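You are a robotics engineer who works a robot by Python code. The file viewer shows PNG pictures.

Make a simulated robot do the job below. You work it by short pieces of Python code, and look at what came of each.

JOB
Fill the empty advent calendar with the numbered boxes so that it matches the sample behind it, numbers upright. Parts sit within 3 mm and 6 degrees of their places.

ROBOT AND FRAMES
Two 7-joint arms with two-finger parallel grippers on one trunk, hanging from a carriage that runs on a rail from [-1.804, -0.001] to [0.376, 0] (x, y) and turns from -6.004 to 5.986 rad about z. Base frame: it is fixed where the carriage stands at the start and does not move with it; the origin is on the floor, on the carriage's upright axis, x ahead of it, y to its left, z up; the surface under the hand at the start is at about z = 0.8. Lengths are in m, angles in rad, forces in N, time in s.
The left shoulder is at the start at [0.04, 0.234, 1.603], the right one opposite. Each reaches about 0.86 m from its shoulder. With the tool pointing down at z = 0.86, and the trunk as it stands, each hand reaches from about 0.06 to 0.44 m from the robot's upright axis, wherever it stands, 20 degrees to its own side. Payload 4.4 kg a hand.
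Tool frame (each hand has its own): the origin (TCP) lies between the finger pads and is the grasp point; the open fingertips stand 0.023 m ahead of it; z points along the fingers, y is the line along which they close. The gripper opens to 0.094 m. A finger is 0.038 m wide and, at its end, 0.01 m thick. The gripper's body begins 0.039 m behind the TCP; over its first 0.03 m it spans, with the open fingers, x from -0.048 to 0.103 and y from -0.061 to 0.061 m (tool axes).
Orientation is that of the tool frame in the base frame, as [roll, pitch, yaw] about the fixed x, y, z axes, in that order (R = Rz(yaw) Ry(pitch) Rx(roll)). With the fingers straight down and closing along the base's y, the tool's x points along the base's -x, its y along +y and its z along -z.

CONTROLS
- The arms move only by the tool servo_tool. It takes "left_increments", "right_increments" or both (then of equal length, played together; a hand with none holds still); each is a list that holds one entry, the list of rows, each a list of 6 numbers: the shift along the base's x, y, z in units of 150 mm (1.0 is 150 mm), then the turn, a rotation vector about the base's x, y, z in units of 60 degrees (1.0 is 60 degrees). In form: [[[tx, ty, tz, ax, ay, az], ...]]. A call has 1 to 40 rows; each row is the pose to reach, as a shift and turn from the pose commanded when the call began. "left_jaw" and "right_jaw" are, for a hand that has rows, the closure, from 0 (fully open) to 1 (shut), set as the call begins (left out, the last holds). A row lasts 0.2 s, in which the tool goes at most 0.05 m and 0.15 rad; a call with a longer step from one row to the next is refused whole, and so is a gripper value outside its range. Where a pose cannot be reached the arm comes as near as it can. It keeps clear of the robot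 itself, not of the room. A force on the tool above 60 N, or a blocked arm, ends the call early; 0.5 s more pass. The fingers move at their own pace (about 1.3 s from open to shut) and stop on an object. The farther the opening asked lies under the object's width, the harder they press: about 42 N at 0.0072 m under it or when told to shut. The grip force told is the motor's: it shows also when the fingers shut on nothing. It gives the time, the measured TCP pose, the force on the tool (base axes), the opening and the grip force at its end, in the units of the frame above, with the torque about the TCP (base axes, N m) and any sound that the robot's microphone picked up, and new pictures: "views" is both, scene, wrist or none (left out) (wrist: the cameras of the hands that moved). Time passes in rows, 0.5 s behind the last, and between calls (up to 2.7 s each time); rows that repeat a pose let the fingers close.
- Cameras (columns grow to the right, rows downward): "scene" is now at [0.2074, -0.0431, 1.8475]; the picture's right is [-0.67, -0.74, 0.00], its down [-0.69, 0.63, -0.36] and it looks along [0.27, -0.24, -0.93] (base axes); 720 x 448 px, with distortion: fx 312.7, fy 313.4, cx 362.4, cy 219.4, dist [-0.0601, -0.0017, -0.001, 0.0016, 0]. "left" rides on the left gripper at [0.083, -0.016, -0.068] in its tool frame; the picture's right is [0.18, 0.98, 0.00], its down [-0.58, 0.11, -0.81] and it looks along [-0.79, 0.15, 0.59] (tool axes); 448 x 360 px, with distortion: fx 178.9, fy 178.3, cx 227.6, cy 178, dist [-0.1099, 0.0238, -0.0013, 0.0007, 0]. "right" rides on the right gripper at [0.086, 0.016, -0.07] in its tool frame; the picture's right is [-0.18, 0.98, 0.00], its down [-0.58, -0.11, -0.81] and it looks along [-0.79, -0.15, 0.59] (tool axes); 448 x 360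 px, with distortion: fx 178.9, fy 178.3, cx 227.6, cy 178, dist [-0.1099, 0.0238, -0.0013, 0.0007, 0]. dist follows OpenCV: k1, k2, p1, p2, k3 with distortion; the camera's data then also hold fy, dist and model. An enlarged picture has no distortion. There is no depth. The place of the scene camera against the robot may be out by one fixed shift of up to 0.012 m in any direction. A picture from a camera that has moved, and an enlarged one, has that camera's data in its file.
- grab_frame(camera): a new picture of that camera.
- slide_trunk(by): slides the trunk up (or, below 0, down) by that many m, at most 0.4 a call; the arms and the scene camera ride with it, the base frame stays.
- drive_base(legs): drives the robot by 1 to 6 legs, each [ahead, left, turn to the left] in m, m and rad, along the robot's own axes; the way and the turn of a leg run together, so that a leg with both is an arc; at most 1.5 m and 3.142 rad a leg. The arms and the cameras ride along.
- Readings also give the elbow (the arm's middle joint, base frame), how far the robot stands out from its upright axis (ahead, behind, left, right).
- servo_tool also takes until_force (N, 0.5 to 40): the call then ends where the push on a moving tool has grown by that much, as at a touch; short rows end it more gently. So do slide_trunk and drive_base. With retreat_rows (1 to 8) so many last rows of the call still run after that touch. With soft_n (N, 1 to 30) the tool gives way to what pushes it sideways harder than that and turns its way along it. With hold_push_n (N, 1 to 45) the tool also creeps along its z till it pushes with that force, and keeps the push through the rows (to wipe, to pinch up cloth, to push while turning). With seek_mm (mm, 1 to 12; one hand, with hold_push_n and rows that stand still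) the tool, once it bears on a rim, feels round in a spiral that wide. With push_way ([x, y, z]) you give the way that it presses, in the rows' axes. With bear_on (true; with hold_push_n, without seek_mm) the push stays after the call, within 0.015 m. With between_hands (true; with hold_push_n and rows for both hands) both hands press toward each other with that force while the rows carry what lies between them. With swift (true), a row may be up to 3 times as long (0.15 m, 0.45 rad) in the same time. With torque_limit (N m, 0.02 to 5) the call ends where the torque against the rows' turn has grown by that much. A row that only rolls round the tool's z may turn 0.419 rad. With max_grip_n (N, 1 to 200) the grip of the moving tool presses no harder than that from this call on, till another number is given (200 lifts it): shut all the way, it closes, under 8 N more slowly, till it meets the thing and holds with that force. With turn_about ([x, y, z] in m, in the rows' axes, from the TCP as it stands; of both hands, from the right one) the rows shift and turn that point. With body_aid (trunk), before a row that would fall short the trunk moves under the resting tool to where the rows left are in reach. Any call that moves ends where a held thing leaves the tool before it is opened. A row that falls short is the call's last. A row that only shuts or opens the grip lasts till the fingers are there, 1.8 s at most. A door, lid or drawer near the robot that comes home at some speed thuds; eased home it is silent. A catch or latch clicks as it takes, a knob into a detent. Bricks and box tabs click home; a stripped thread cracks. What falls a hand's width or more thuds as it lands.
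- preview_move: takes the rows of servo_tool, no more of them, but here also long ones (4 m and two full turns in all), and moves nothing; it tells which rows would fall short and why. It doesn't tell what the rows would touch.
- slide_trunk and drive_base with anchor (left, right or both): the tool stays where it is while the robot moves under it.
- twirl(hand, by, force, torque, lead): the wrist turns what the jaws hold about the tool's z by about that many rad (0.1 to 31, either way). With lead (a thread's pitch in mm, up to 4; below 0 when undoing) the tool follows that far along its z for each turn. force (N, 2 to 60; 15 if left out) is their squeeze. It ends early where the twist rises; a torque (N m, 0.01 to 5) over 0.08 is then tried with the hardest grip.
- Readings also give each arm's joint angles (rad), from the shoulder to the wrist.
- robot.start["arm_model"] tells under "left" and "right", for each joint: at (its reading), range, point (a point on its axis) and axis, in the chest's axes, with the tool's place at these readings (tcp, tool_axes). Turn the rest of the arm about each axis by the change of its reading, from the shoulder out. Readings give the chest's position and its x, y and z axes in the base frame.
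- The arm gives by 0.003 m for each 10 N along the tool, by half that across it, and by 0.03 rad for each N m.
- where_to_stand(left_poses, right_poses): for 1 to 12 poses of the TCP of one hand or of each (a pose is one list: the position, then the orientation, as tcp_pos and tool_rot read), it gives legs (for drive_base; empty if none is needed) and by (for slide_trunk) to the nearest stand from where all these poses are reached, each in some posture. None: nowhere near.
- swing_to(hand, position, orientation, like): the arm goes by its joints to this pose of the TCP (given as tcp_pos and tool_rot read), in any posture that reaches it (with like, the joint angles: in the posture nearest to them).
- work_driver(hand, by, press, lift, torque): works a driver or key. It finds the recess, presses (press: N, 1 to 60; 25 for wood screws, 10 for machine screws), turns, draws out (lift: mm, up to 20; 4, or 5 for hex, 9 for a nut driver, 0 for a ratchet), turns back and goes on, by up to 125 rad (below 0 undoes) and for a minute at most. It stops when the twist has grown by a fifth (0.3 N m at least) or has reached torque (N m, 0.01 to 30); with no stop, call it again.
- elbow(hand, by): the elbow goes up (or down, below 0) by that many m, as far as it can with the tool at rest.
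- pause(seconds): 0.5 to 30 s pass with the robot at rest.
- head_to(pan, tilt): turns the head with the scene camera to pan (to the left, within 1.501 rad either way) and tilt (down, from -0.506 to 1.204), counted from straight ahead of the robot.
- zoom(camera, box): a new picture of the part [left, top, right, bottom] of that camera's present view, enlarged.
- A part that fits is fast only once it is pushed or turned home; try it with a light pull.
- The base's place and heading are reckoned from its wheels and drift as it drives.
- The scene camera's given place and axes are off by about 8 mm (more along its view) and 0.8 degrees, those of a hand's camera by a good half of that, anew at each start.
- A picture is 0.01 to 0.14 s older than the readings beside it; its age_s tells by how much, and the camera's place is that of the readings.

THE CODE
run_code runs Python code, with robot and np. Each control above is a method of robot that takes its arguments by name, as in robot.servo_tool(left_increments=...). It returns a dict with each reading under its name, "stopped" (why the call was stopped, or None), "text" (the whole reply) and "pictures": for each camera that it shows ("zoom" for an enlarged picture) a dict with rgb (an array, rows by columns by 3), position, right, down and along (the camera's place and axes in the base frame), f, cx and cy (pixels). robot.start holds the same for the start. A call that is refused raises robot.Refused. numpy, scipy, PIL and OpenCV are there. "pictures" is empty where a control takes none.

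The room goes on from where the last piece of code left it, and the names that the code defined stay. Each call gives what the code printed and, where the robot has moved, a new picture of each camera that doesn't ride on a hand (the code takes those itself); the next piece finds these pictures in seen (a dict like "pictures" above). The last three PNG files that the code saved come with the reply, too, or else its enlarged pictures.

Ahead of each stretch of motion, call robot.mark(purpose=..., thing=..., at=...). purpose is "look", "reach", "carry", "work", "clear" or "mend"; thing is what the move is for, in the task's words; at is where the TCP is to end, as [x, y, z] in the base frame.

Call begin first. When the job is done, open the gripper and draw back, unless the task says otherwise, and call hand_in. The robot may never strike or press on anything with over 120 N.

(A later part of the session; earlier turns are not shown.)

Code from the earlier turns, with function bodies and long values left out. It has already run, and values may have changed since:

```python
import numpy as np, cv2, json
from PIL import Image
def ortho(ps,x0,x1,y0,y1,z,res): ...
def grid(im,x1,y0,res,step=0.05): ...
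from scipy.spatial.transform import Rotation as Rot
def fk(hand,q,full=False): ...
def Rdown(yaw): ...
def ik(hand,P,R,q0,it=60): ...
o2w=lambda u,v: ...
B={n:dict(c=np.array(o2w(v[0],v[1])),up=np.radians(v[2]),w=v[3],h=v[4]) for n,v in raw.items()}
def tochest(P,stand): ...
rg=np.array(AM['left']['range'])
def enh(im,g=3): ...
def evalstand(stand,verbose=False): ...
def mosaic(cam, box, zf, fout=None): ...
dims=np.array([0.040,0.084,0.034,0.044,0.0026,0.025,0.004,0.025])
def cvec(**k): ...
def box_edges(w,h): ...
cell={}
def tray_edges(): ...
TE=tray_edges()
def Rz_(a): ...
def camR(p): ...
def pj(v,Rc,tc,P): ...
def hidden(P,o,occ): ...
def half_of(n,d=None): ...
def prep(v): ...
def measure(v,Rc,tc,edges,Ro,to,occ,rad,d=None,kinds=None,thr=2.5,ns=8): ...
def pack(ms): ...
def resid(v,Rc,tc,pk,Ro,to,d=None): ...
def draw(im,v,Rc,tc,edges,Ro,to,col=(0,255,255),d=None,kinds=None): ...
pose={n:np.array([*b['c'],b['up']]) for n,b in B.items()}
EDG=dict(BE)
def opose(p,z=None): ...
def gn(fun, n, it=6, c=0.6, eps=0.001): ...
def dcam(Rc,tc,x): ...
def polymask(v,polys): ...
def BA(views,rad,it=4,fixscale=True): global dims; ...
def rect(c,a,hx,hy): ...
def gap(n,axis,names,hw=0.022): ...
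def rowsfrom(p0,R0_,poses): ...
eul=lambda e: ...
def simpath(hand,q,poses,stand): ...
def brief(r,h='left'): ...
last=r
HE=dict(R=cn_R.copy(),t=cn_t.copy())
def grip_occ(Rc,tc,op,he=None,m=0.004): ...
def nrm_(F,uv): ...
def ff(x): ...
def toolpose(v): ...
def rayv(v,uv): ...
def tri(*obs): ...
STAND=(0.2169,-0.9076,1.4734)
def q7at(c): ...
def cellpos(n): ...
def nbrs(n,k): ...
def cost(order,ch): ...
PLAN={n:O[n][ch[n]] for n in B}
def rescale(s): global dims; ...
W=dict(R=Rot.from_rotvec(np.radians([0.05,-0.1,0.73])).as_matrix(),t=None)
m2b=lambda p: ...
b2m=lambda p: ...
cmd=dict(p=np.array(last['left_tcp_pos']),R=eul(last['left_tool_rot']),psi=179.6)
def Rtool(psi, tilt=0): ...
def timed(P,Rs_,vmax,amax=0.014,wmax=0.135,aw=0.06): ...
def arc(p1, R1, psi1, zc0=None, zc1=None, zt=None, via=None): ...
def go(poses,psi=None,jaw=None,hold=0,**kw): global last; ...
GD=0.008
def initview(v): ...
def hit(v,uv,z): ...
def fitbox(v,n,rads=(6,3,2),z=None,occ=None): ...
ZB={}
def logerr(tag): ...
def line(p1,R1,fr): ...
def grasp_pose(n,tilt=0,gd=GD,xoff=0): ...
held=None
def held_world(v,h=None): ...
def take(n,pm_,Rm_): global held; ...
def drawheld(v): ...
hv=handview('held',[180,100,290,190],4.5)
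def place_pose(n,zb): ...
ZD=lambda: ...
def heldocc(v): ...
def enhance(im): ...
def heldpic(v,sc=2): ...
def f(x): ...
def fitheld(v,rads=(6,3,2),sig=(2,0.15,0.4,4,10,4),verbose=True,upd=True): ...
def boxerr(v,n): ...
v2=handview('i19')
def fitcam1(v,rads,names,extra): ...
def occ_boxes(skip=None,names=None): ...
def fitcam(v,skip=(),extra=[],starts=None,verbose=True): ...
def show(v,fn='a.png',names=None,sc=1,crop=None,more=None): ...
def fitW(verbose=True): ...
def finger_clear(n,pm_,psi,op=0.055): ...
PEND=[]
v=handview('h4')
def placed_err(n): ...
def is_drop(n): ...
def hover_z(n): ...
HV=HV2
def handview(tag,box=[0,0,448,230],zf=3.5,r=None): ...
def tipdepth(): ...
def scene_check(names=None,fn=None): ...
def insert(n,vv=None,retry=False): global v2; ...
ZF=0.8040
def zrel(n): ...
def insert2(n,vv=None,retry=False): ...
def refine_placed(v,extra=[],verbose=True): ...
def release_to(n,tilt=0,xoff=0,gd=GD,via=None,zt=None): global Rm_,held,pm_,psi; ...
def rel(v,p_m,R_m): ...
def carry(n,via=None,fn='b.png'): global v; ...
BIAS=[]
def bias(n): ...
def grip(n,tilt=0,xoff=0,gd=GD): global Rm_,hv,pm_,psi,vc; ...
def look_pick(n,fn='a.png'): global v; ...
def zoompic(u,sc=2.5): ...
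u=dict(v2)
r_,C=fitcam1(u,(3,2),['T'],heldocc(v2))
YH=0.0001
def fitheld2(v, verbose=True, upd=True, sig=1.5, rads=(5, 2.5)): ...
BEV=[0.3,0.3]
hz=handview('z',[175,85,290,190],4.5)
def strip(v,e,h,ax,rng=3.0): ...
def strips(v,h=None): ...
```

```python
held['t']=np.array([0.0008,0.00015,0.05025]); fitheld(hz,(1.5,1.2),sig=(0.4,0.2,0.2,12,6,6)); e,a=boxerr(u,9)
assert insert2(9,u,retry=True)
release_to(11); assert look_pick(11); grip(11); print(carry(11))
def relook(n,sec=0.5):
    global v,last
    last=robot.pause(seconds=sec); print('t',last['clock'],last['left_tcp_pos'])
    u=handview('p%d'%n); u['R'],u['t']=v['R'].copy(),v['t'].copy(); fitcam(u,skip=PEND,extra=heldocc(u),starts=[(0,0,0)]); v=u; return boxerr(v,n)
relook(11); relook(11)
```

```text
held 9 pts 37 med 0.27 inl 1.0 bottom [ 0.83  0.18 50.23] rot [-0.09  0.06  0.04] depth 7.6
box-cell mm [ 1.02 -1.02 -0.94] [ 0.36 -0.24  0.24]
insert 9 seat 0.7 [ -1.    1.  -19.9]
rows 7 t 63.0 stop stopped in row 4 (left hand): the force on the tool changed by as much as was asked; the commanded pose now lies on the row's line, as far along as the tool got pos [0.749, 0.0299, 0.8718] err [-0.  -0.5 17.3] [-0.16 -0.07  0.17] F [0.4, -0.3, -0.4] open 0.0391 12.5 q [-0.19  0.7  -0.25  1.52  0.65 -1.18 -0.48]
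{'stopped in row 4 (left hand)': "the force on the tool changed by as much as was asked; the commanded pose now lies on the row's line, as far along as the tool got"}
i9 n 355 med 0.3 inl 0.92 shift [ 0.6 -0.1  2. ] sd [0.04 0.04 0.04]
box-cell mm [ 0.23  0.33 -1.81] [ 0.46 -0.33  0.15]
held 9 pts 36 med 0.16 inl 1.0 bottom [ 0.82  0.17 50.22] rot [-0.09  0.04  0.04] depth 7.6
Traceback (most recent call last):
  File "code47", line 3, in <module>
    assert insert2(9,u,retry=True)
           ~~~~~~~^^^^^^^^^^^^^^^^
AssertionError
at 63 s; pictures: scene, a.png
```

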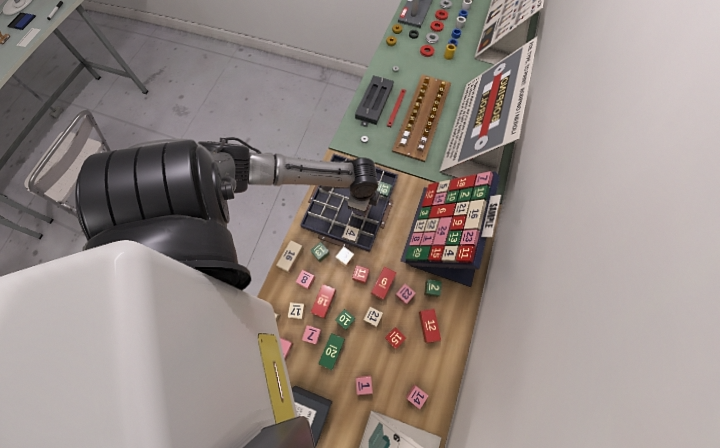

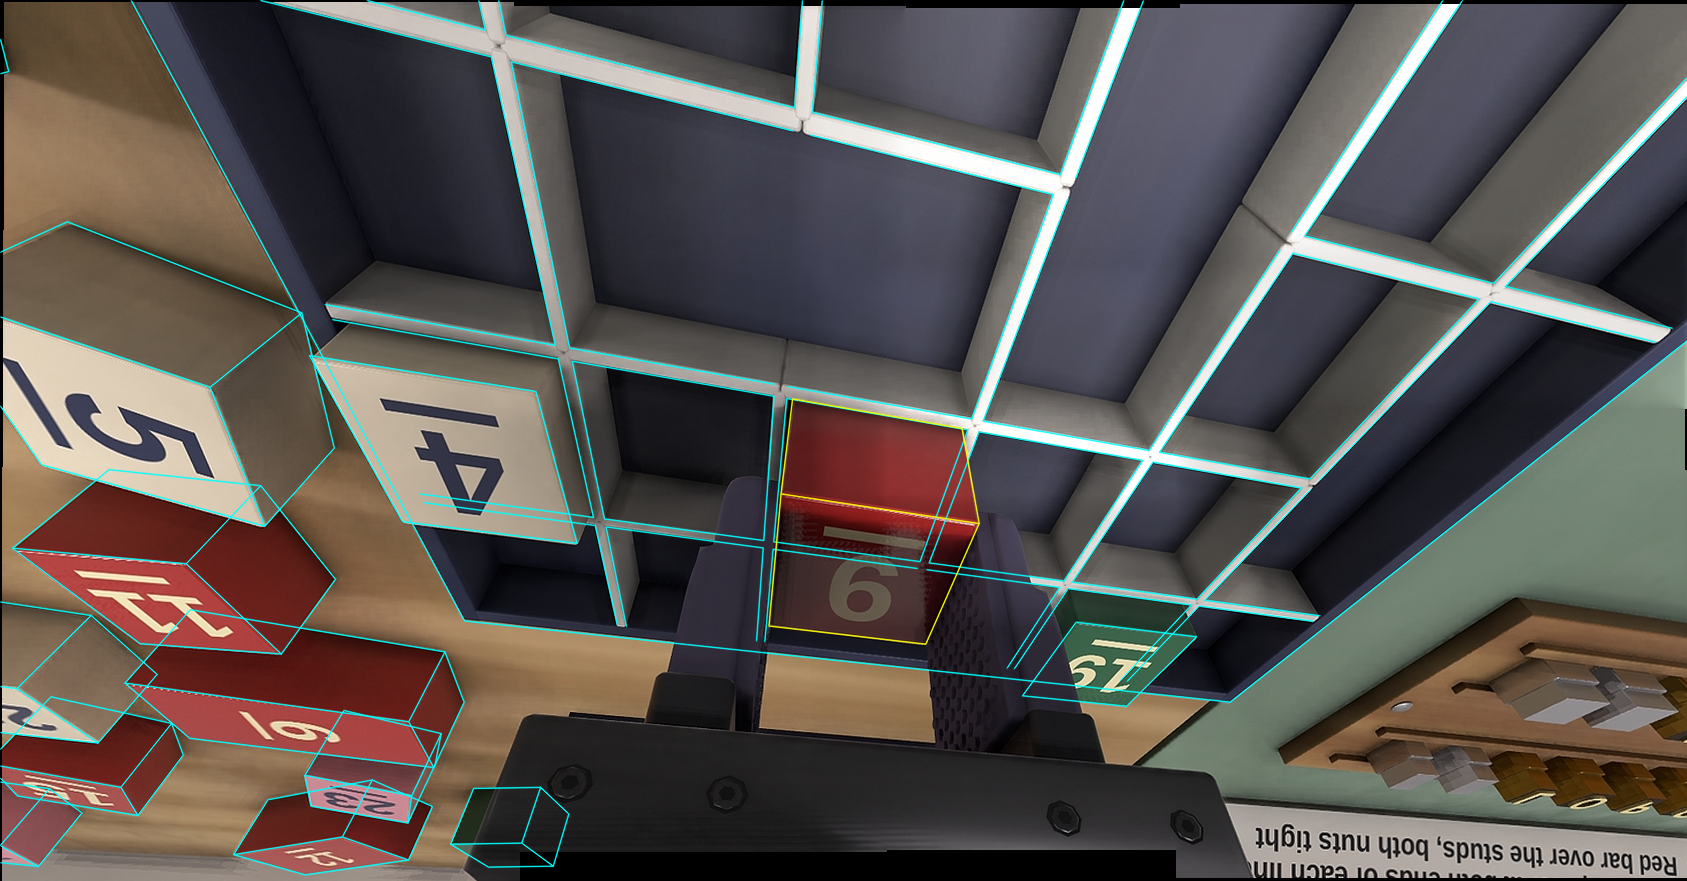

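```python
def push_on(n,vv,guard=8):
    global v2
    Rb,tb=held_world(vv); dz=tb[2]-zrel(n); zs=[0.0015,0.0035,0.006]; zs=[z for z in zs if z<dz-0.001]; z1=zs[-1] if zs else 0
    k=int(np.ceil((dz-z1)/0.0045)); zs+=[z1+(dz-z1)*(i+1)/k for i in range(k)]
    p0=cmd['p'].copy(); R0_=cmd['R']
    r=go([(p0-[0,0,z],R0_) for z in zs],until_force=guard)
    if r['stopped'] is not None: cmd['p'][:2]=p0[:2]; cmd['R']=R0_
    v2=handview('i%d'%n); initview(v2); fitcam(v2,skip=PEND,extra=heldocc(v2),starts=[(0,0,0),(0,0,1.5),(0,0,-1.5)]); e,a2=boxerr(v2,n)
    if r['stopped'] is not None: cmd['p'][2]=m2b(toolpose(v2)[1])[2]
    Rb,tb=held_world(v2); e=tb-np.r_[cellpos(n),zrel(n)]
    return np.abs(e[:2]).max()<0.0016 and abs(e[2])<0.0015 and abs(last['left_force'][2])<6
assert push_on(9,v2)
release_to(11); assert look_pick(11); grip(11); print(carry(11))
def relook(n,sec=0.5):
    global v,last
    last=robot.pause(seconds=sec); print('t',last['clock'],last['left_tcp_pos'])
    u=handview('p%d'%n); u['R'],u['t']=v['R'].copy(),v['t'].copy(); fitcam(u,skip=PEND,extra=heldocc(u),starts=[(0,0,0)]); v=u; return boxerr(v,n)
relook(11); relook(11)
```

```text
rows 6 t 64.6 stop None pos [0.7492, 0.0286, 0.8535] err [ 0.2 -1.8 -1.2] [-0.16 -0.07  0.17] F [0.1, -0.2, -0.1] open 0.0391 12.3 q [-0.17  0.67 -0.27  1.45  0.64 -1.14 -0.51]
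i9 n 289 med 0.24 inl 0.87 shift [ 0.  -0.   0.8] sd [0.04 0.03 0.03]
box-cell mm [ -0.42   0.42 -20.19] [ 0.48 -0.31  0.13]
finger clearance 19.3 5
rows 1 t 65.3 stop None pos [0.7492, 0.0287, 0.8535] err [ 0.2 -1.7 -1.2] [-0.16 -0.07  0.17] F [0.7, 0.3, -1.0] open 0.0546 0.2 q [-0.17  0.67 -0.27  1.45  0.64 -1.14 -0.51]
{'left_mean force': [0.07, -0.59, 0.18], 'right_mean force': [-0.25, -0.16, -0.16]}
rows 9 t 67.6 stop None pos [0.5567, -0.0398, 0.8672] err [-1.3 -1.2 -0.3] [ 0.19 -0.3  -0.16] F [-0.9, 1.2, -0.6] open 0.0546 0.1 q [-0.3   0.44 -0.43  1.79  0.26 -1.33 -0.13]
h11 n 182 med 0.34 inl 0.9 shift [ 0.9 -0.1 -0.3] sd [0.05 0.05 0.05]
box 11 moved [-0.34 -0.2   0.37] 44 0.95 tool-target [ 1.04  0.16 17.51]
rows 4 t 68.8 stop None pos [0.5561, -0.0398, 0.8478] err [-1.3 -0.9 -1.8] [ 0.07 -0.19 -0.16] F [-0.3, 0.3, -0.3] open 0.0546 0.1 q [-0.29  0.43 -0.44  1.72  0.25 -1.28 -0.14]
rows 1 t 70.9 stop None pos [0.5565, -0.0399, 0.8477] err [-0.9 -1.  -1.9] [ 0.07 -0.19 -0.16] F [0.4, 0.4, 1.3] open 0.0389 13.0 q [-0.29  0.43 -0.44  1.72  0.25 -1.28 -0.14]
{'left_mean force': [-0.16, 0.03, 0.13], 'right_mean force': [0.01, -0.09, -0.05]}
c11 n 174 med 0.38 inl 0.87 shift [ 0.4 -0.2 -0.7] sd [0.04 0.04 0.04]
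tool-target [ 0.2  -0.14 -0.65] [ 0.15 -0.31 -0.63]
held 11 pts 44 med 0.31 inl 0.93 bottom [-2.000e-02 -1.800e-01  4.922e+01] rot [ 0.05 -0.13 -0.07] depth 8.6
expected bottom [ 2.000e-02 -1.000e-01  4.922e+01]
rows 10 t 73.1 stop None pos [0.662, -0.0143, 0.8875] err [ 0.2 -1.3 -2.1] [-0.05 -0.03  0.09] F [-0.8, 0.8, -0.6] open 0.0389 12.1 q [-0.24  0.61 -0.32  1.74  0.48 -1.31 -0.29]
p11 n 326 med 0.36 inl 0.96 shift [ 1.1 -0.4  0.2] sd [0.04 0.04 0.04]
held 11 pts 46 med 0.37 inl 1.0 bottom [ 0.28 -0.18 49.22] rot [ 0.04 -0.02 -0.06] depth 8.6
box-cell mm [ 1.62 -0.11 15.36] [ 0.07 -0.08 -0.  ]
True
t 73.6 [0.6619, -0.0146, 0.8878]
p11 n 335 med 0.37 inl 0.97 shift [-0.2 -0.3  0.3] sd [0.04 0.04 0.04]
box-cell mm [ 1.56 -0.4  15.62] [ 0.07 -0.12  0.02]
t 74.1 [0.6618, -0.0145, 0.8878]
p11 n 339 med 0.38 inl 0.94 shift [-0.1  0.1 -0. ] sd [0.05 0.04 0.04]
box-cell mm [ 1.43 -0.32 15.6 ] [ 0.06 -0.12  0.03]
at 74 s; pictures: scene, a.png, b.png
```

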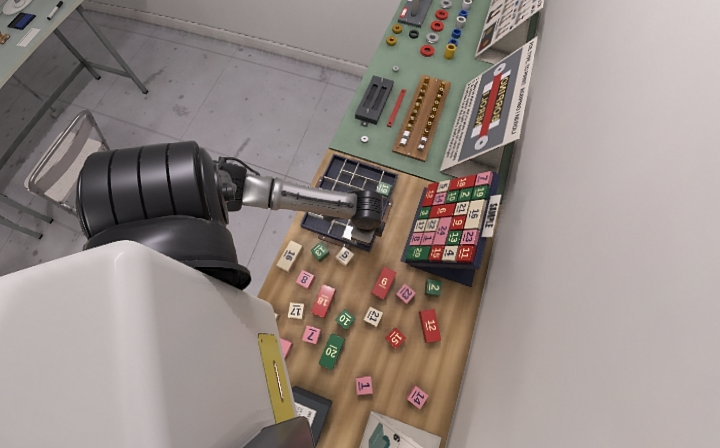

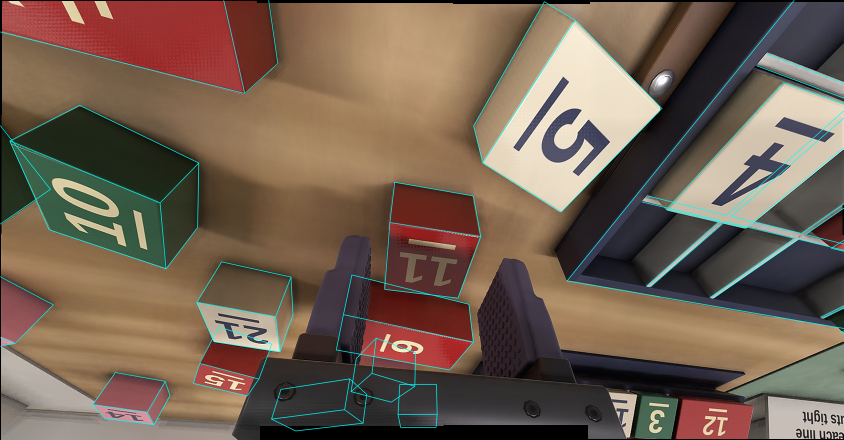

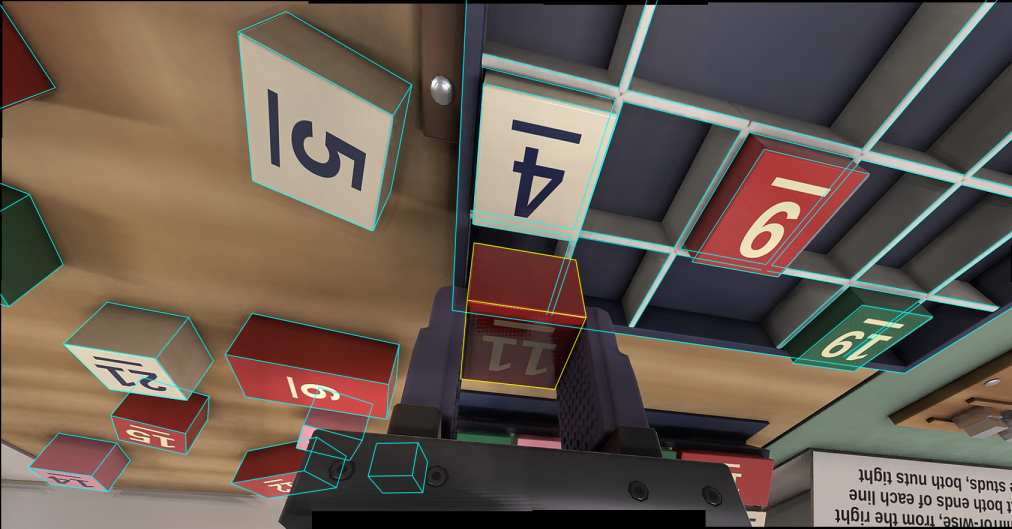

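```python
ZD0=lambda:ZD()-0.0004
CL=0.0011; RISE=0.0032
def corner(n):
    best=None
    for sx in (1,-1):
        for sy in (1,-1):
            s=set()
            for (c,r_),m in cell.items():
                if m==n:
                    for q in ((c,r_-sx),(c-sy,r_)):
                        if q in cell and cell[q]!=n: s.add(cell[q])
            sc=len(s&set(ZB))+0.1*(sx==1)+0.1*(sy==1)
            if best is None or sc<best[0]: best=(sc,sx,sy)
    return best[1:]
def boxpose(n,g,d,f):
    sx,sy=corner(n); hx,hy,_=half_of(n); RT=Rz_(pose['T'][2])
    Rb=RT@Rot.from_rotvec([-sy*f*RISE/(2*hy),sx*f*RISE/(2*hx),0]).as_matrix()
    C=np.r_[cellpos(n),ZD0()-d]+RT@np.array([sx*(hx+CL-g),sy*(hy+CL-g),0])
    return Rb,C-Rb@np.array([sx*hx,sy*hy,0])
def cmd_for(Rb,tb,off,dyaw=0):
    R=Rz_(dyaw)@W['R']@Rb@held['R'].T; return m2b(tb)+off-R@held['t'],R
def insert3(n,vv,pre=[],guard=10):
    global v2
    Rb,tb=held_world(vv); off=cmd['p']+cmd['R']@held['t']-m2b(tb)
    ya=Rot.from_matrix(W['R']@Rb@(cmd['R']@held['R']).T).as_rotvec()[2]
    dyaw=-ya if abs(ya)>np.radians(0.35 if B[n]['w']*B[n]['h']==2 else 0.7) else 0
    de=(ZD0()-zrel(n))*1000
    seq=pre+[(2.0,-1.2,1),(2.0,0.9,1),(1.2,1.5,1),(0.35,1.8,1),(0.35,3.8,1),(0.55,6.2,0.85)]
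    seq+=[(0.8,6.2+(de-6.2)*0.4,0.55),(1.0,6.2+(de-6.2)*0.75,0.25),(1.1,de,0)] if is_drop(n) else [(0.8,9.5,0.6),(1.0,13,0.3),(1.1,17,0.08),(1.1,de,0)]
    ps=[cmd_for(*boxpose(n,g*1e-3,d*1e-3,f),off,dyaw) for g,d,f in seq]
    print('insert',n,'drop' if is_drop(n) else 'seat',corner(n),'off',np.round(off*1000,1),'yaw',round(np.degrees(ya),2),'depth',round(de,1))
    r=go(ps,until_force=guard); logerr('i%d'%n)
    v2=handview('i%d'%n); initview(v2); fitcam(v2,skip=PEND,extra=heldocc(v2),starts=[(0,0,0),(0,0,1.5),(0,0,-1.5),(1.5,1.5,0),(-1.5,-1.5,0)]); e,a2=boxerr(v2,n)
    h,inl=fitheld(v2,(4,2.5,2),sig=(0.7,0.1,0.2,3,6,3),upd=False)
    Rb,tb=held_world(v2); e=tb-np.r_[cellpos(n),zrel(n)]
    if r['stopped'] is not None:
        Rt,tt=toolpose(v2); cmd['R']=W['R']@Rt; cmd['p']=m2b(tb)+off-cmd['R']@held['t']
    else: BIAS.append((cellpos(n),PLAN[n][1],(cmd['p']+cmd['R']@held['t']),tb))
    ok=np.abs(e[:2]).max()<0.0018 and abs(e[2])<0.0015 and abs(r['left_force'][2])<6 and np.abs(a2).max()<2
    if not ok: show(v2,'a.png',more=drawheld(v2))
    return ok
def carry(n,via=None,fn='b.png'):
    global v
    fitW(False)
    p1,R1=cmd_for(*boxpose(n,0.0018,-0.005,1),bias(n)); pe,_=place_pose(n,zrel(n))
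    robot.mark(purpose='carry',thing='box %d'%n,at=m2b(pe).tolist())
    zc=m2b(place_pose(n,ZF+dims[2]+0.011)[0])[2]
    ps=arc(p1,R1,PLAN[n][1],zc0=cmd['p'][2]+0.04,zc1=zc,zt=zc+0.012,via=via)
    r=go(ps,PLAN[n][1]); logerr('p%d'%n); assert r['stopped'] is None and 0.036<r['left_opening']<0.0415
    v=handview('p%d'%n); initview(v); fitcam(v,skip=PEND,extra=heldocc(v))
    h,inl=fitheld(v,(4,2.5,2),sig=(0.7,0.1,0.2,3,6,3),upd=False)
    Rb,tb=held_world(v); Rw,tw=boxpose(n,0.0018,-0.005,1); e=(tb-tw)*1000; print('hover error',np.round(e,2),np.round(np.degrees(Rot.from_matrix(Rb@Rw.T).as_rotvec()),2))
    HV.append(v); refine_placed(v,heldocc(v)); BIAS.append((cellpos(n),PLAN[n][1],(cmd['p']+cmd['R']@held['t']),tb))
    if fn: show(v,fn,more=drawheld(v),sc=0.6)
    return np.abs(h['t']-held['t']).max()<0.0012 and inl>0.6 and v['sd'][:3].max()<0.35 and np.abs(e[:2]).max()<4 and np.linalg.norm(r['left_force'])<4
print(insert3(11,v,pre=[(1.4,-12.5,0.3),(1.7,-9,0.65),(2.0,-5,1)])); show(v2,'a.png',more=drawheld(v2),sc=0.6)
```

```text
insert 11 seat (1, -1) off [-1.1  0.5 -0.4] yaw 0.03 depth 20.4
rows 13 t 77.1 stop None pos [0.6605, -0.0141, 0.851] err [ 0.1 -1.3 -2.1] [-0.11 -0.09  0.09] F [-0.7, -0.3, 0.4] open 0.0389 13.1 q [-0.22  0.57 -0.36  1.62  0.46 -1.22 -0.31]
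i11 n 190 med 0.37 inl 0.88 shift [ 0.5 -0.1  0.4] sd [0.04 0.04 0.05]
box-cell mm [ -0.36   0.64 -20.98] [ 0.12 -0.17 -0.07]
held 11 pts 33 med 0.26 inl 1.0 bottom [ 0.09 -0.22 49.27] rot [ 0.06 -0.11 -0.08] depth 8.6
True
at 77 s; pictures: scene, a.png
```

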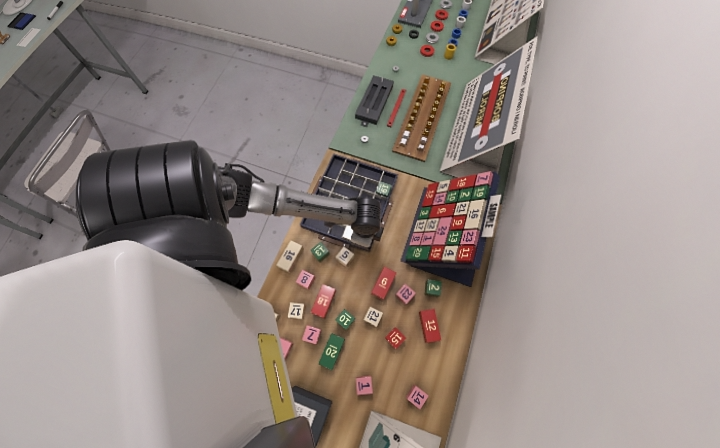

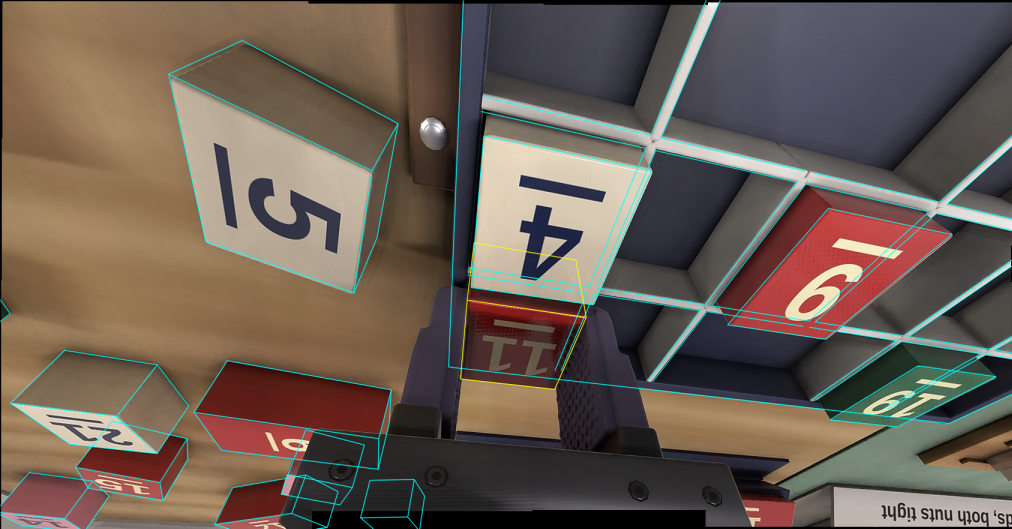

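```python
def cycle(n,tilt=0,xoff=0,gd=GD,via1=None,via2=None):
    release_to(n,tilt,xoff,gd,via=via1); assert look_pick(n); grip(n,tilt,xoff,gd); assert carry(n,via=via2); ok=insert3(n,v); print('OK' if ok else 'NOT OK'); assert ok
cycle(1); show(v2,'c.png',more=drawheld(v2),sc=0.6)
```

```text
finger clearance 49.5 20
rows 1 t 77.9 stop None pos [0.6605, -0.0144, 0.851] err [ 0.1 -1.6 -2.1] [-0.11 -0.09  0.09] F [0.2, 0.1, -1.1] open 0.0549 0.0 q [-0.22  0.57 -0.36  1.62  0.46 -1.22 -0.31]
{'left_mean force': [-0.02, 0.03, -0.2], 'right_mean force': [-0.03, -0.12, 0.07]}
rows 14 t 81.1 stop None pos [0.2834, -0.1482, 0.8665] err [-1.4 -0.4 -1.2] [ 0.19 -0.03  0.05] F [-0.5, 0.1, -0.1] open 0.0549 0.1 q [-0.08  0.12 -1.13  1.6  -0.02 -1.46 -0.66]
h1 n 57 med 0.19 inl 0.93 shift [ 1.3 -1.2  1.4] sd [0.25 0.17 0.06]
box 1 moved [-0.17 -0.44 -0.16] 41 0.85 tool-target [ 1.41 -0.8  18.95]
rows 4 t 82.2 stop None pos [0.2828, -0.1487, 0.8478] err [-1.4 -0.6 -1.6] [0.17 0.03 0.05] F [0.7, -0.1, 0.2] open 0.0549 0.0 q [-0.07  0.11 -1.13  1.52 -0.02 -1.4  -0.66]
rows 1 t 84.1 stop None pos [0.2828, -0.1487, 0.8479] err [-1.4 -0.6 -1.5] [0.17 0.03 0.05] F [-0.2, 0.4, -0.7] open 0.0389 12.3 q [-0.07  0.11 -1.13  1.52 -0.02 -1.4  -0.66]
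{'left_mean force': [0.13, 0.03, 0.2], 'right_mean force': [0.14, 0.06, 0.04]}
c1 n 41 med 0.19 inl 0.93 shift [ 1.  -1.1  0.6] sd [0.29 0.24 0.09]
tool-target [ 0.64 -0.55 -0.01] [ 0.14 -0.11  0.11]
held 1 pts 50 med 0.26 inl 0.96 bottom [-0.55  0.   49.69] rot [-0.04  0.13  0.02] depth 8.2
expected bottom [-0.5  -0.1  49.85]
rows 18 t 88.0 stop None pos [0.7027, 0.1232, 0.8814] err [ 0.  -0.8 -0.3] [-0.2  0.1 -0.1] F [-0.1, 0.6, 0.0] open 0.0389 12.4 q [-0.1   1.2  -1.02  1.71  0.54 -0.6  -1.32]
p1 n 283 med 0.39 inl 0.87 shift [ 1.6 -0.3  1.3] sd [0.07 0.05 0.05]
held 1 pts 39 med 0.22 inl 1.0 bottom [-4.100e-01 -1.000e-02  4.971e+01] rot [-0.04  0.18  0.02] depth 8.2
hover error [ 2.01 -0.26  0.75] [-0.11 -0.23 -0.14]
insert 1 seat (-1, -1) off [-2.1  0.3 -1. ] yaw -0.14 depth 20.4
rows 10 t 90.4 stop None pos [0.7039, 0.1202, 0.8524] err [-0.2 -0.5 -0.2] [-0.21  0.11  0.05] F [-0.3, 0.0, 1.8] open 0.0389 12.5 q [ 0.01  1.12 -1.1   1.58  0.76 -0.65 -1.52]
i1 n 206 med 0.25 inl 0.9 shift [ 2.4 -0.9  1.4] sd [0.06 0.05 0.04]
box-cell mm [  0.25  -0.73 -20.42] [-0.14  0.   -0.13]
held 1 pts 30 med 0.3 inl 0.93 bottom [-5.200e-01 -1.000e-02  4.973e+01] rot [-0.04  0.12  0.02] depth 8.1
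OK
at 90 s; pictures: scene, a.png, b.png, c.png
```

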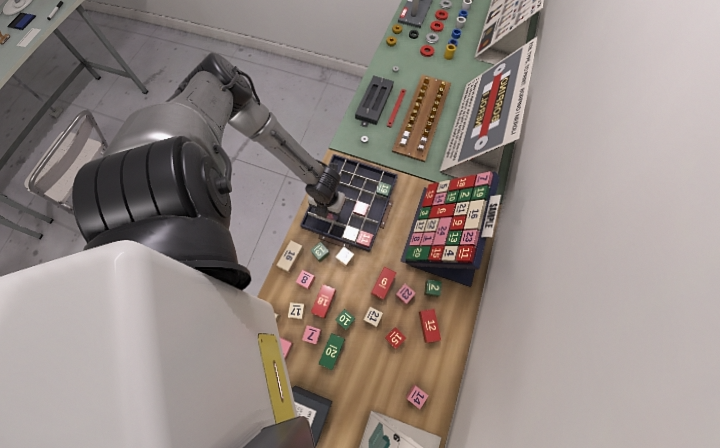

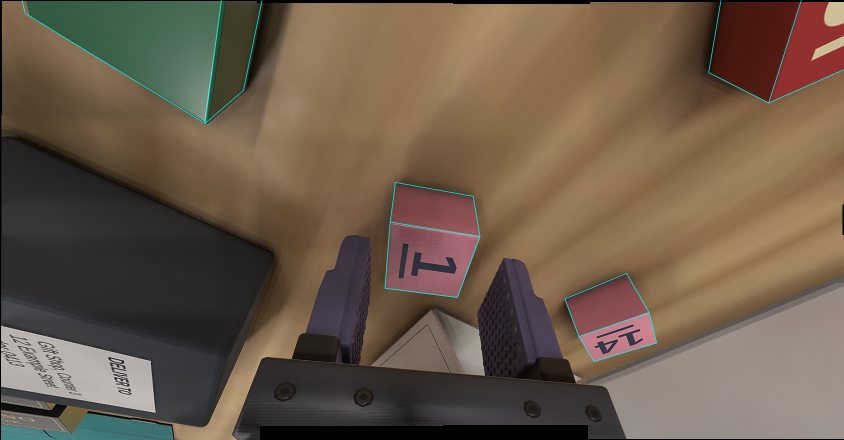

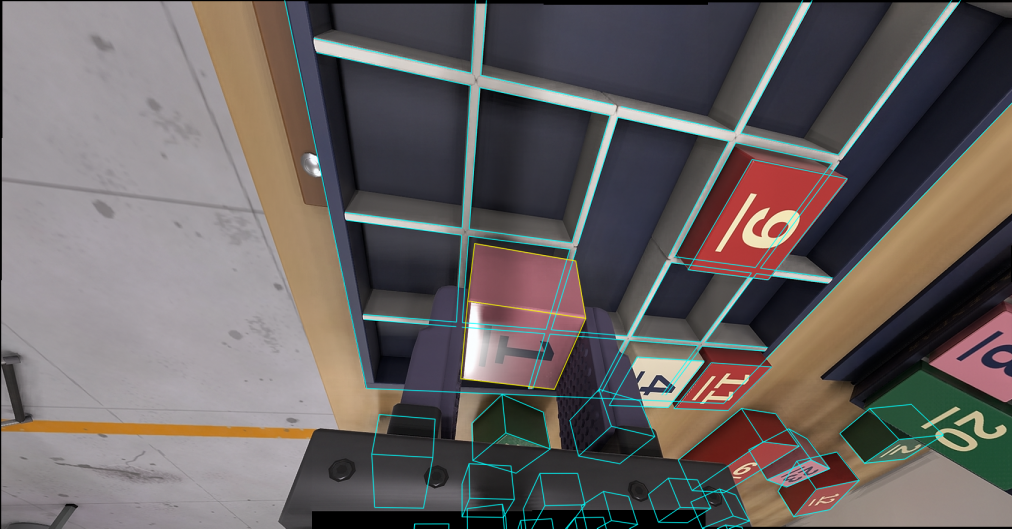

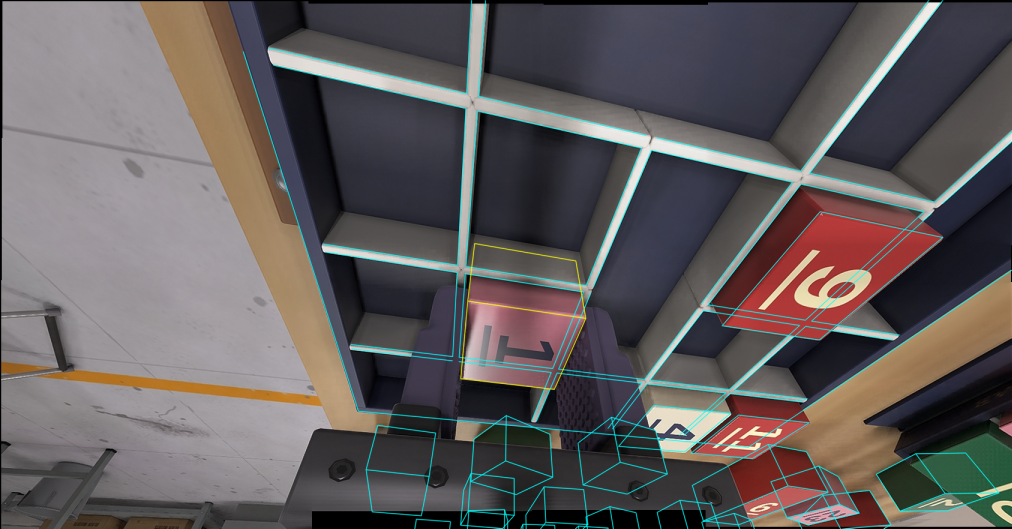

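```python
def bias(n):
    X=np.array([[*c,np.radians(p)] for c,p,_,_ in BIAS]); Y=np.array([pb-m2b(tb) for _,_,pb,tb in BIAS]); x=np.array([[*cellpos(n),np.radians(PLAN[n][1])]])
    def K(a,b):
        d2=((a[:,None,:2]-b[None,:,:2])**2).sum(2); return 0.5*np.exp(-d2/2/0.2**2)+0.7*np.cos(a[:,None,2]-b[None,:,2])
    return (K(x,X)@np.linalg.solve(K(X,X)+0.35*np.eye(len(X)),Y))[0]
def simarm(poses):
    q=np.array(last['left_joint angles'],float); Rzz=Rz_(STAND[1]); o=np.array([STAND[0],0,STAND[2]]); E=[]; Q=[]; err=0
    for P,R in poses:
        Pc=Rzz.T@(P-o); Rc=Rzz.T@R
        for it in range(12):
            p,r,pts,ax=fk('left',q,True); e=np.r_[Pc-p,0.3*Rot.from_matrix(Rc@r.T).as_rotvec()]; J=np.vstack([np.cross(ax,p-pts).T,0.3*ax.T])
            dq=J.T@np.linalg.solve(J@J.T+1e-5*np.eye(6),e); m=np.abs(dq).max(); q=np.clip(q+dq*min(1,0.05/max(m,1e-9)),rg[:,0],rg[:,1])
        err=max(err,np.linalg.norm(e)); E.append(Rzz@pts[3]+o); Q.append(q.copy())
    E=np.array(E); Q=np.array(Q); return E,Q,err
_go=go
def go(poses,psi=None,**kw):
    if len(poses)>8 and 'until_force' not in kw:
        E,Q,err=simarm(poses); mg=np.minimum(Q-rg[:,0],rg[:,1]-Q).min(0)
        print('  sim elbow end',np.round(E[-1],2),'min y,z',np.round(E[:,1:].min(0),2),'margin',round(mg.min(),2),'j',int(mg.argmin())+1,'err',round(err*1000,1))
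        assert E[:,1].min()>-0.15 and E[:,2].min()>1.05
        pv=robot.preview_move(left_increments=[rowsfrom(cmd['p'],cmd['R'],poses)]); assert 'every row is in reach' in pv['text'],pv['text']
    return _go(poses,psi,**kw)
cycle(3); cycle(8); show(v2,'c.png',more=drawheld(v2),sc=0.6)
```

```text
finger clearance 14.5 24
rows 1 t 91.1 stop None pos [0.704, 0.1201, 0.8524] err [-0.1 -0.6 -0.2] [-0.21  0.16  0.11] F [-0.3, 0.2, -1.2] open 0.0549 0.1 q [ 0.01  1.12 -1.1   1.58  0.76 -0.65 -1.52]
{'left_mean force': [-0.11, -0.03, 0.39], 'right_mean force': [0.19, -0.01, 0.09]}
  sim elbow end [0.48 0.37 1.2 ] min y,z [0.3 1.2] margin 0.49 j 4 err 0.0
rows 14 t 94.4 stop None pos [0.2833, 0.1682, 0.8656] err [-0.3 -1.1 -1.3] [-0.33 -0.1  -0.2 ] F [0.7, -0.6, 0.7] open 0.0549 0.1 q [-0.61  0.62 -1.13  1.85 -0.38 -1.09 -0.62]
h3 n 136 med 0.3 inl 0.94 shift [ 2.  -0.7 -0.7] sd [0.13 0.06 0.09]
box 3 moved [-0.1   0.19 -0.02] 43 1.0 tool-target [ 2.07 -0.82 17.32]
rows 4 t 95.5 stop None pos [0.2816, 0.1674, 0.8478] err [-1.3 -2.3 -1.3] [-0.33 -0.1  -0.26] F [1.0, 0.3, -1.0] open 0.0549 0.2 q [-0.6   0.6  -1.13  1.78 -0.38 -1.04 -0.62]
rows 1 t 97.6 stop None pos [0.2812, 0.1673, 0.8478] err [-1.7 -2.4 -1.3] [-0.33 -0.1  -0.2 ] F [-0.1, -0.1, -0.7] open 0.0389 12.6 q [-0.6   0.6  -1.13  1.78 -0.38 -1.04 -0.62]
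{'left_mean force': [0.14, 0.0, 0.06], 'right_mean force': [0.26, -0.19, -0.04]}
c3 n 107 med 0.32 inl 0.94 shift [ 0.7 -0.8 -0.7] sd [0.1  0.05 0.09]
tool-target [ 0.4  -0.76 -0.75] [-0.35 -0.29 -0.16]
held 3 pts 42 med 0.38 inl 1.0 bottom [ 0.09 -0.17 49.19] rot [ 0.05  0.14 -0.05] depth 8.7
expected bottom [-0.4  -0.1  49.11]
  sim elbow end [0.71 0.31 1.33] min y,z [0.31 1.2 ] margin 0.42 j 4 err 0.0
rows 18 t 101.6 stop None pos [0.789, 0.169, 0.8797] err [-0.5  0.1 -0.5] [-0.26 -0.26  0.08] F [0.8, 0.3, -0.1] open 0.0389 12.0 q [ 0.04  1.26 -1.16  1.47  0.96 -0.39 -1.71]
p3 n 260 med 0.17 inl 1.0 shift [1.9 1.  0.9] sd [0.09 0.07 0.09]
held 3 pts 29 med 0.19 inl 1.0 bottom [ 0.3  -0.18 49.19] rot [ 0.06  0.12 -0.05] depth 8.7
hover error [ 1.5   0.51 -0.53] [-0.31 -0.38  0.13]
insert 3 seat (-1, -1) off [-2.8 -0.1 -0.5] yaw 0.13 depth 20.4
rows 10 t 104.0 stop None pos [0.7909, 0.1635, 0.8511] err [-0.5 -1.4 -1.3] [-0.04 -0.09 -0.06] F [-1.4, 0.9, 3.2] open 0.0389 12.3 q [ 0.14  1.17 -1.22  1.33  1.19 -0.5  -1.96]
i3 n 169 med 0.15 inl 0.95 shift [ 1.6 -0.6  0.8] sd [0.09 0.06 0.09]
box-cell mm [ -0.75  -0.92 -20.87] [-0.21 -0.21 -0.13]
held 3 pts 25 med 0.25 inl 0.96 bottom [ 0.08 -0.17 49.2 ] rot [ 0.05  0.16 -0.05] depth 8.7
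OK
finger clearance 13.9 18
rows 1 t 104.7 stop None pos [0.7915, 0.1638, 0.8502] err [ 0.1 -1.1 -2.2] [-0.04 -0.09 -0.06] F [-0.4, -0.3, 1.1] open 0.0548 0.1 q [ 0.14  1.17 -1.22  1.33  1.19 -0.5  -1.96]
{'left_mean force': [-0.18, -0.18, 1.4], 'right_mean force': [0.17, 0.22, -0.02]}
  sim elbow end [0.63 0.32 1.23] min y,z [0.29 1.23] margin 0.51 j 4 err 0.0
rows 12 t 107.4 stop None pos [0.486, 0.1074, 0.8656] err [-0.9  0.5 -1.7] [-0.31  0.04 -0.14] F [-1.0, 0.5, 0.5] open 0.0548 0.0 q [-0.19  0.95 -1.2   1.94  0.13 -0.98 -1.05]
h8 n 223 med 0.25 inl 0.98 shift [0.7 0.6 0.3] sd [0.07 0.06 0.06]
box 8 moved [-0.46  0.54  0.39] 27 1.0 tool-target [ 1.11  0.54 17.86]
rows 4 t 108.6 stop None pos [0.4849, 0.1058, 0.8471] err [-1.1 -1.4 -2.3] [-0.25  0.09 -0.14] F [0.4, 1.0, 1.1] open 0.0548 0.0 q [-0.18  0.91 -1.2   1.87  0.13 -0.94 -1.06]
rows 1 t 110.7 stop None pos [0.4839, 0.1055, 0.8488] err [-2.1 -1.7 -0.6] [-0.21 -0.08 -0.08] F [-0.4, -0.6, -0.6] open 0.0387 12.5 q [-0.18  0.91 -1.2   1.87  0.13 -0.95 -1.06]
{'left_mean force': [0.0, 0.1, 0.17], 'right_mean force': [0.01, -0.02, 0.02]}
c8 n 183 med 0.31 inl 0.96 shift [ 0.4 -0.6 -0. ] sd [0.07 0.05 0.07]
tool-target [ 0.16 -0.79 -0.12] [-0.31 -0.1  -0.67]
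held 8 pts 46 med 0.2 inl 0.98 bottom [ 0.34 -0.1  49.79] rot [ 0.02  0.11 -0.02] depth 8.1
expected bottom [-0.36 -0.1  49.74]
  sim elbow end [0.67 0.36 1.32] min y,z [0.31 1.23] margin 0.44 j 4 err 0.0
rows 19 t 115.0 stop None pos [0.7005, 0.1674, 0.8808] err [-1.1 -0.9 -0.8] [-0.16 -0.2  -0.12] F [0.6, 0.0, -0.2] open 0.0387 12.5 q [-0.45  1.18 -0.66  1.71  0.56 -0.56  0.1 ]
p8 n 279 med 0.13 inl 0.98 shift [-0.5  1.7  0.8] sd [0.09 0.05 0.09]
held 8 pts 41 med 0.2 inl 0.95 bottom [ 0.44 -0.1  49.78] rot [ 0.02  0.12 -0.03] depth 8.1
hover error [-0.49  1.81  0.26] [ 0.13 -0.08 -0.15]
placed 3 (array([-0.49, -1.33]), 0.12) 25
insert 8 seat (-1, -1) off [ 0.6 -1.8 -0.6] yaw -0.15 depth 20.4
rows 10 t 117.3 stop None pos [0.7038, 0.1613, 0.8528] err [-1.7 -1.7 -0.2] [-0.21 -0.22 -0.04] F [-0.8, -0.6, 2.5] open 0.0387 12.0 q [-0.29  1.11 -0.77  1.58  0.76 -0.64 -0.1 ]
i8 n 232 med 0.25 inl 0.94 shift [-0.1  1.3  0.3] sd [0.07 0.04 0.06]
box-cell mm [  0.74  -0.57 -21.1 ] [-0.   -0.21 -0.16]
held 8 pts 33 med 0.37 inl 0.91 bottom [ 0.07 -0.09 49.78] rot [ 0.01  0.1  -0.02] depth 8.1
OK
at 117 s; pictures: scene, a.png, b.png, c.png
```

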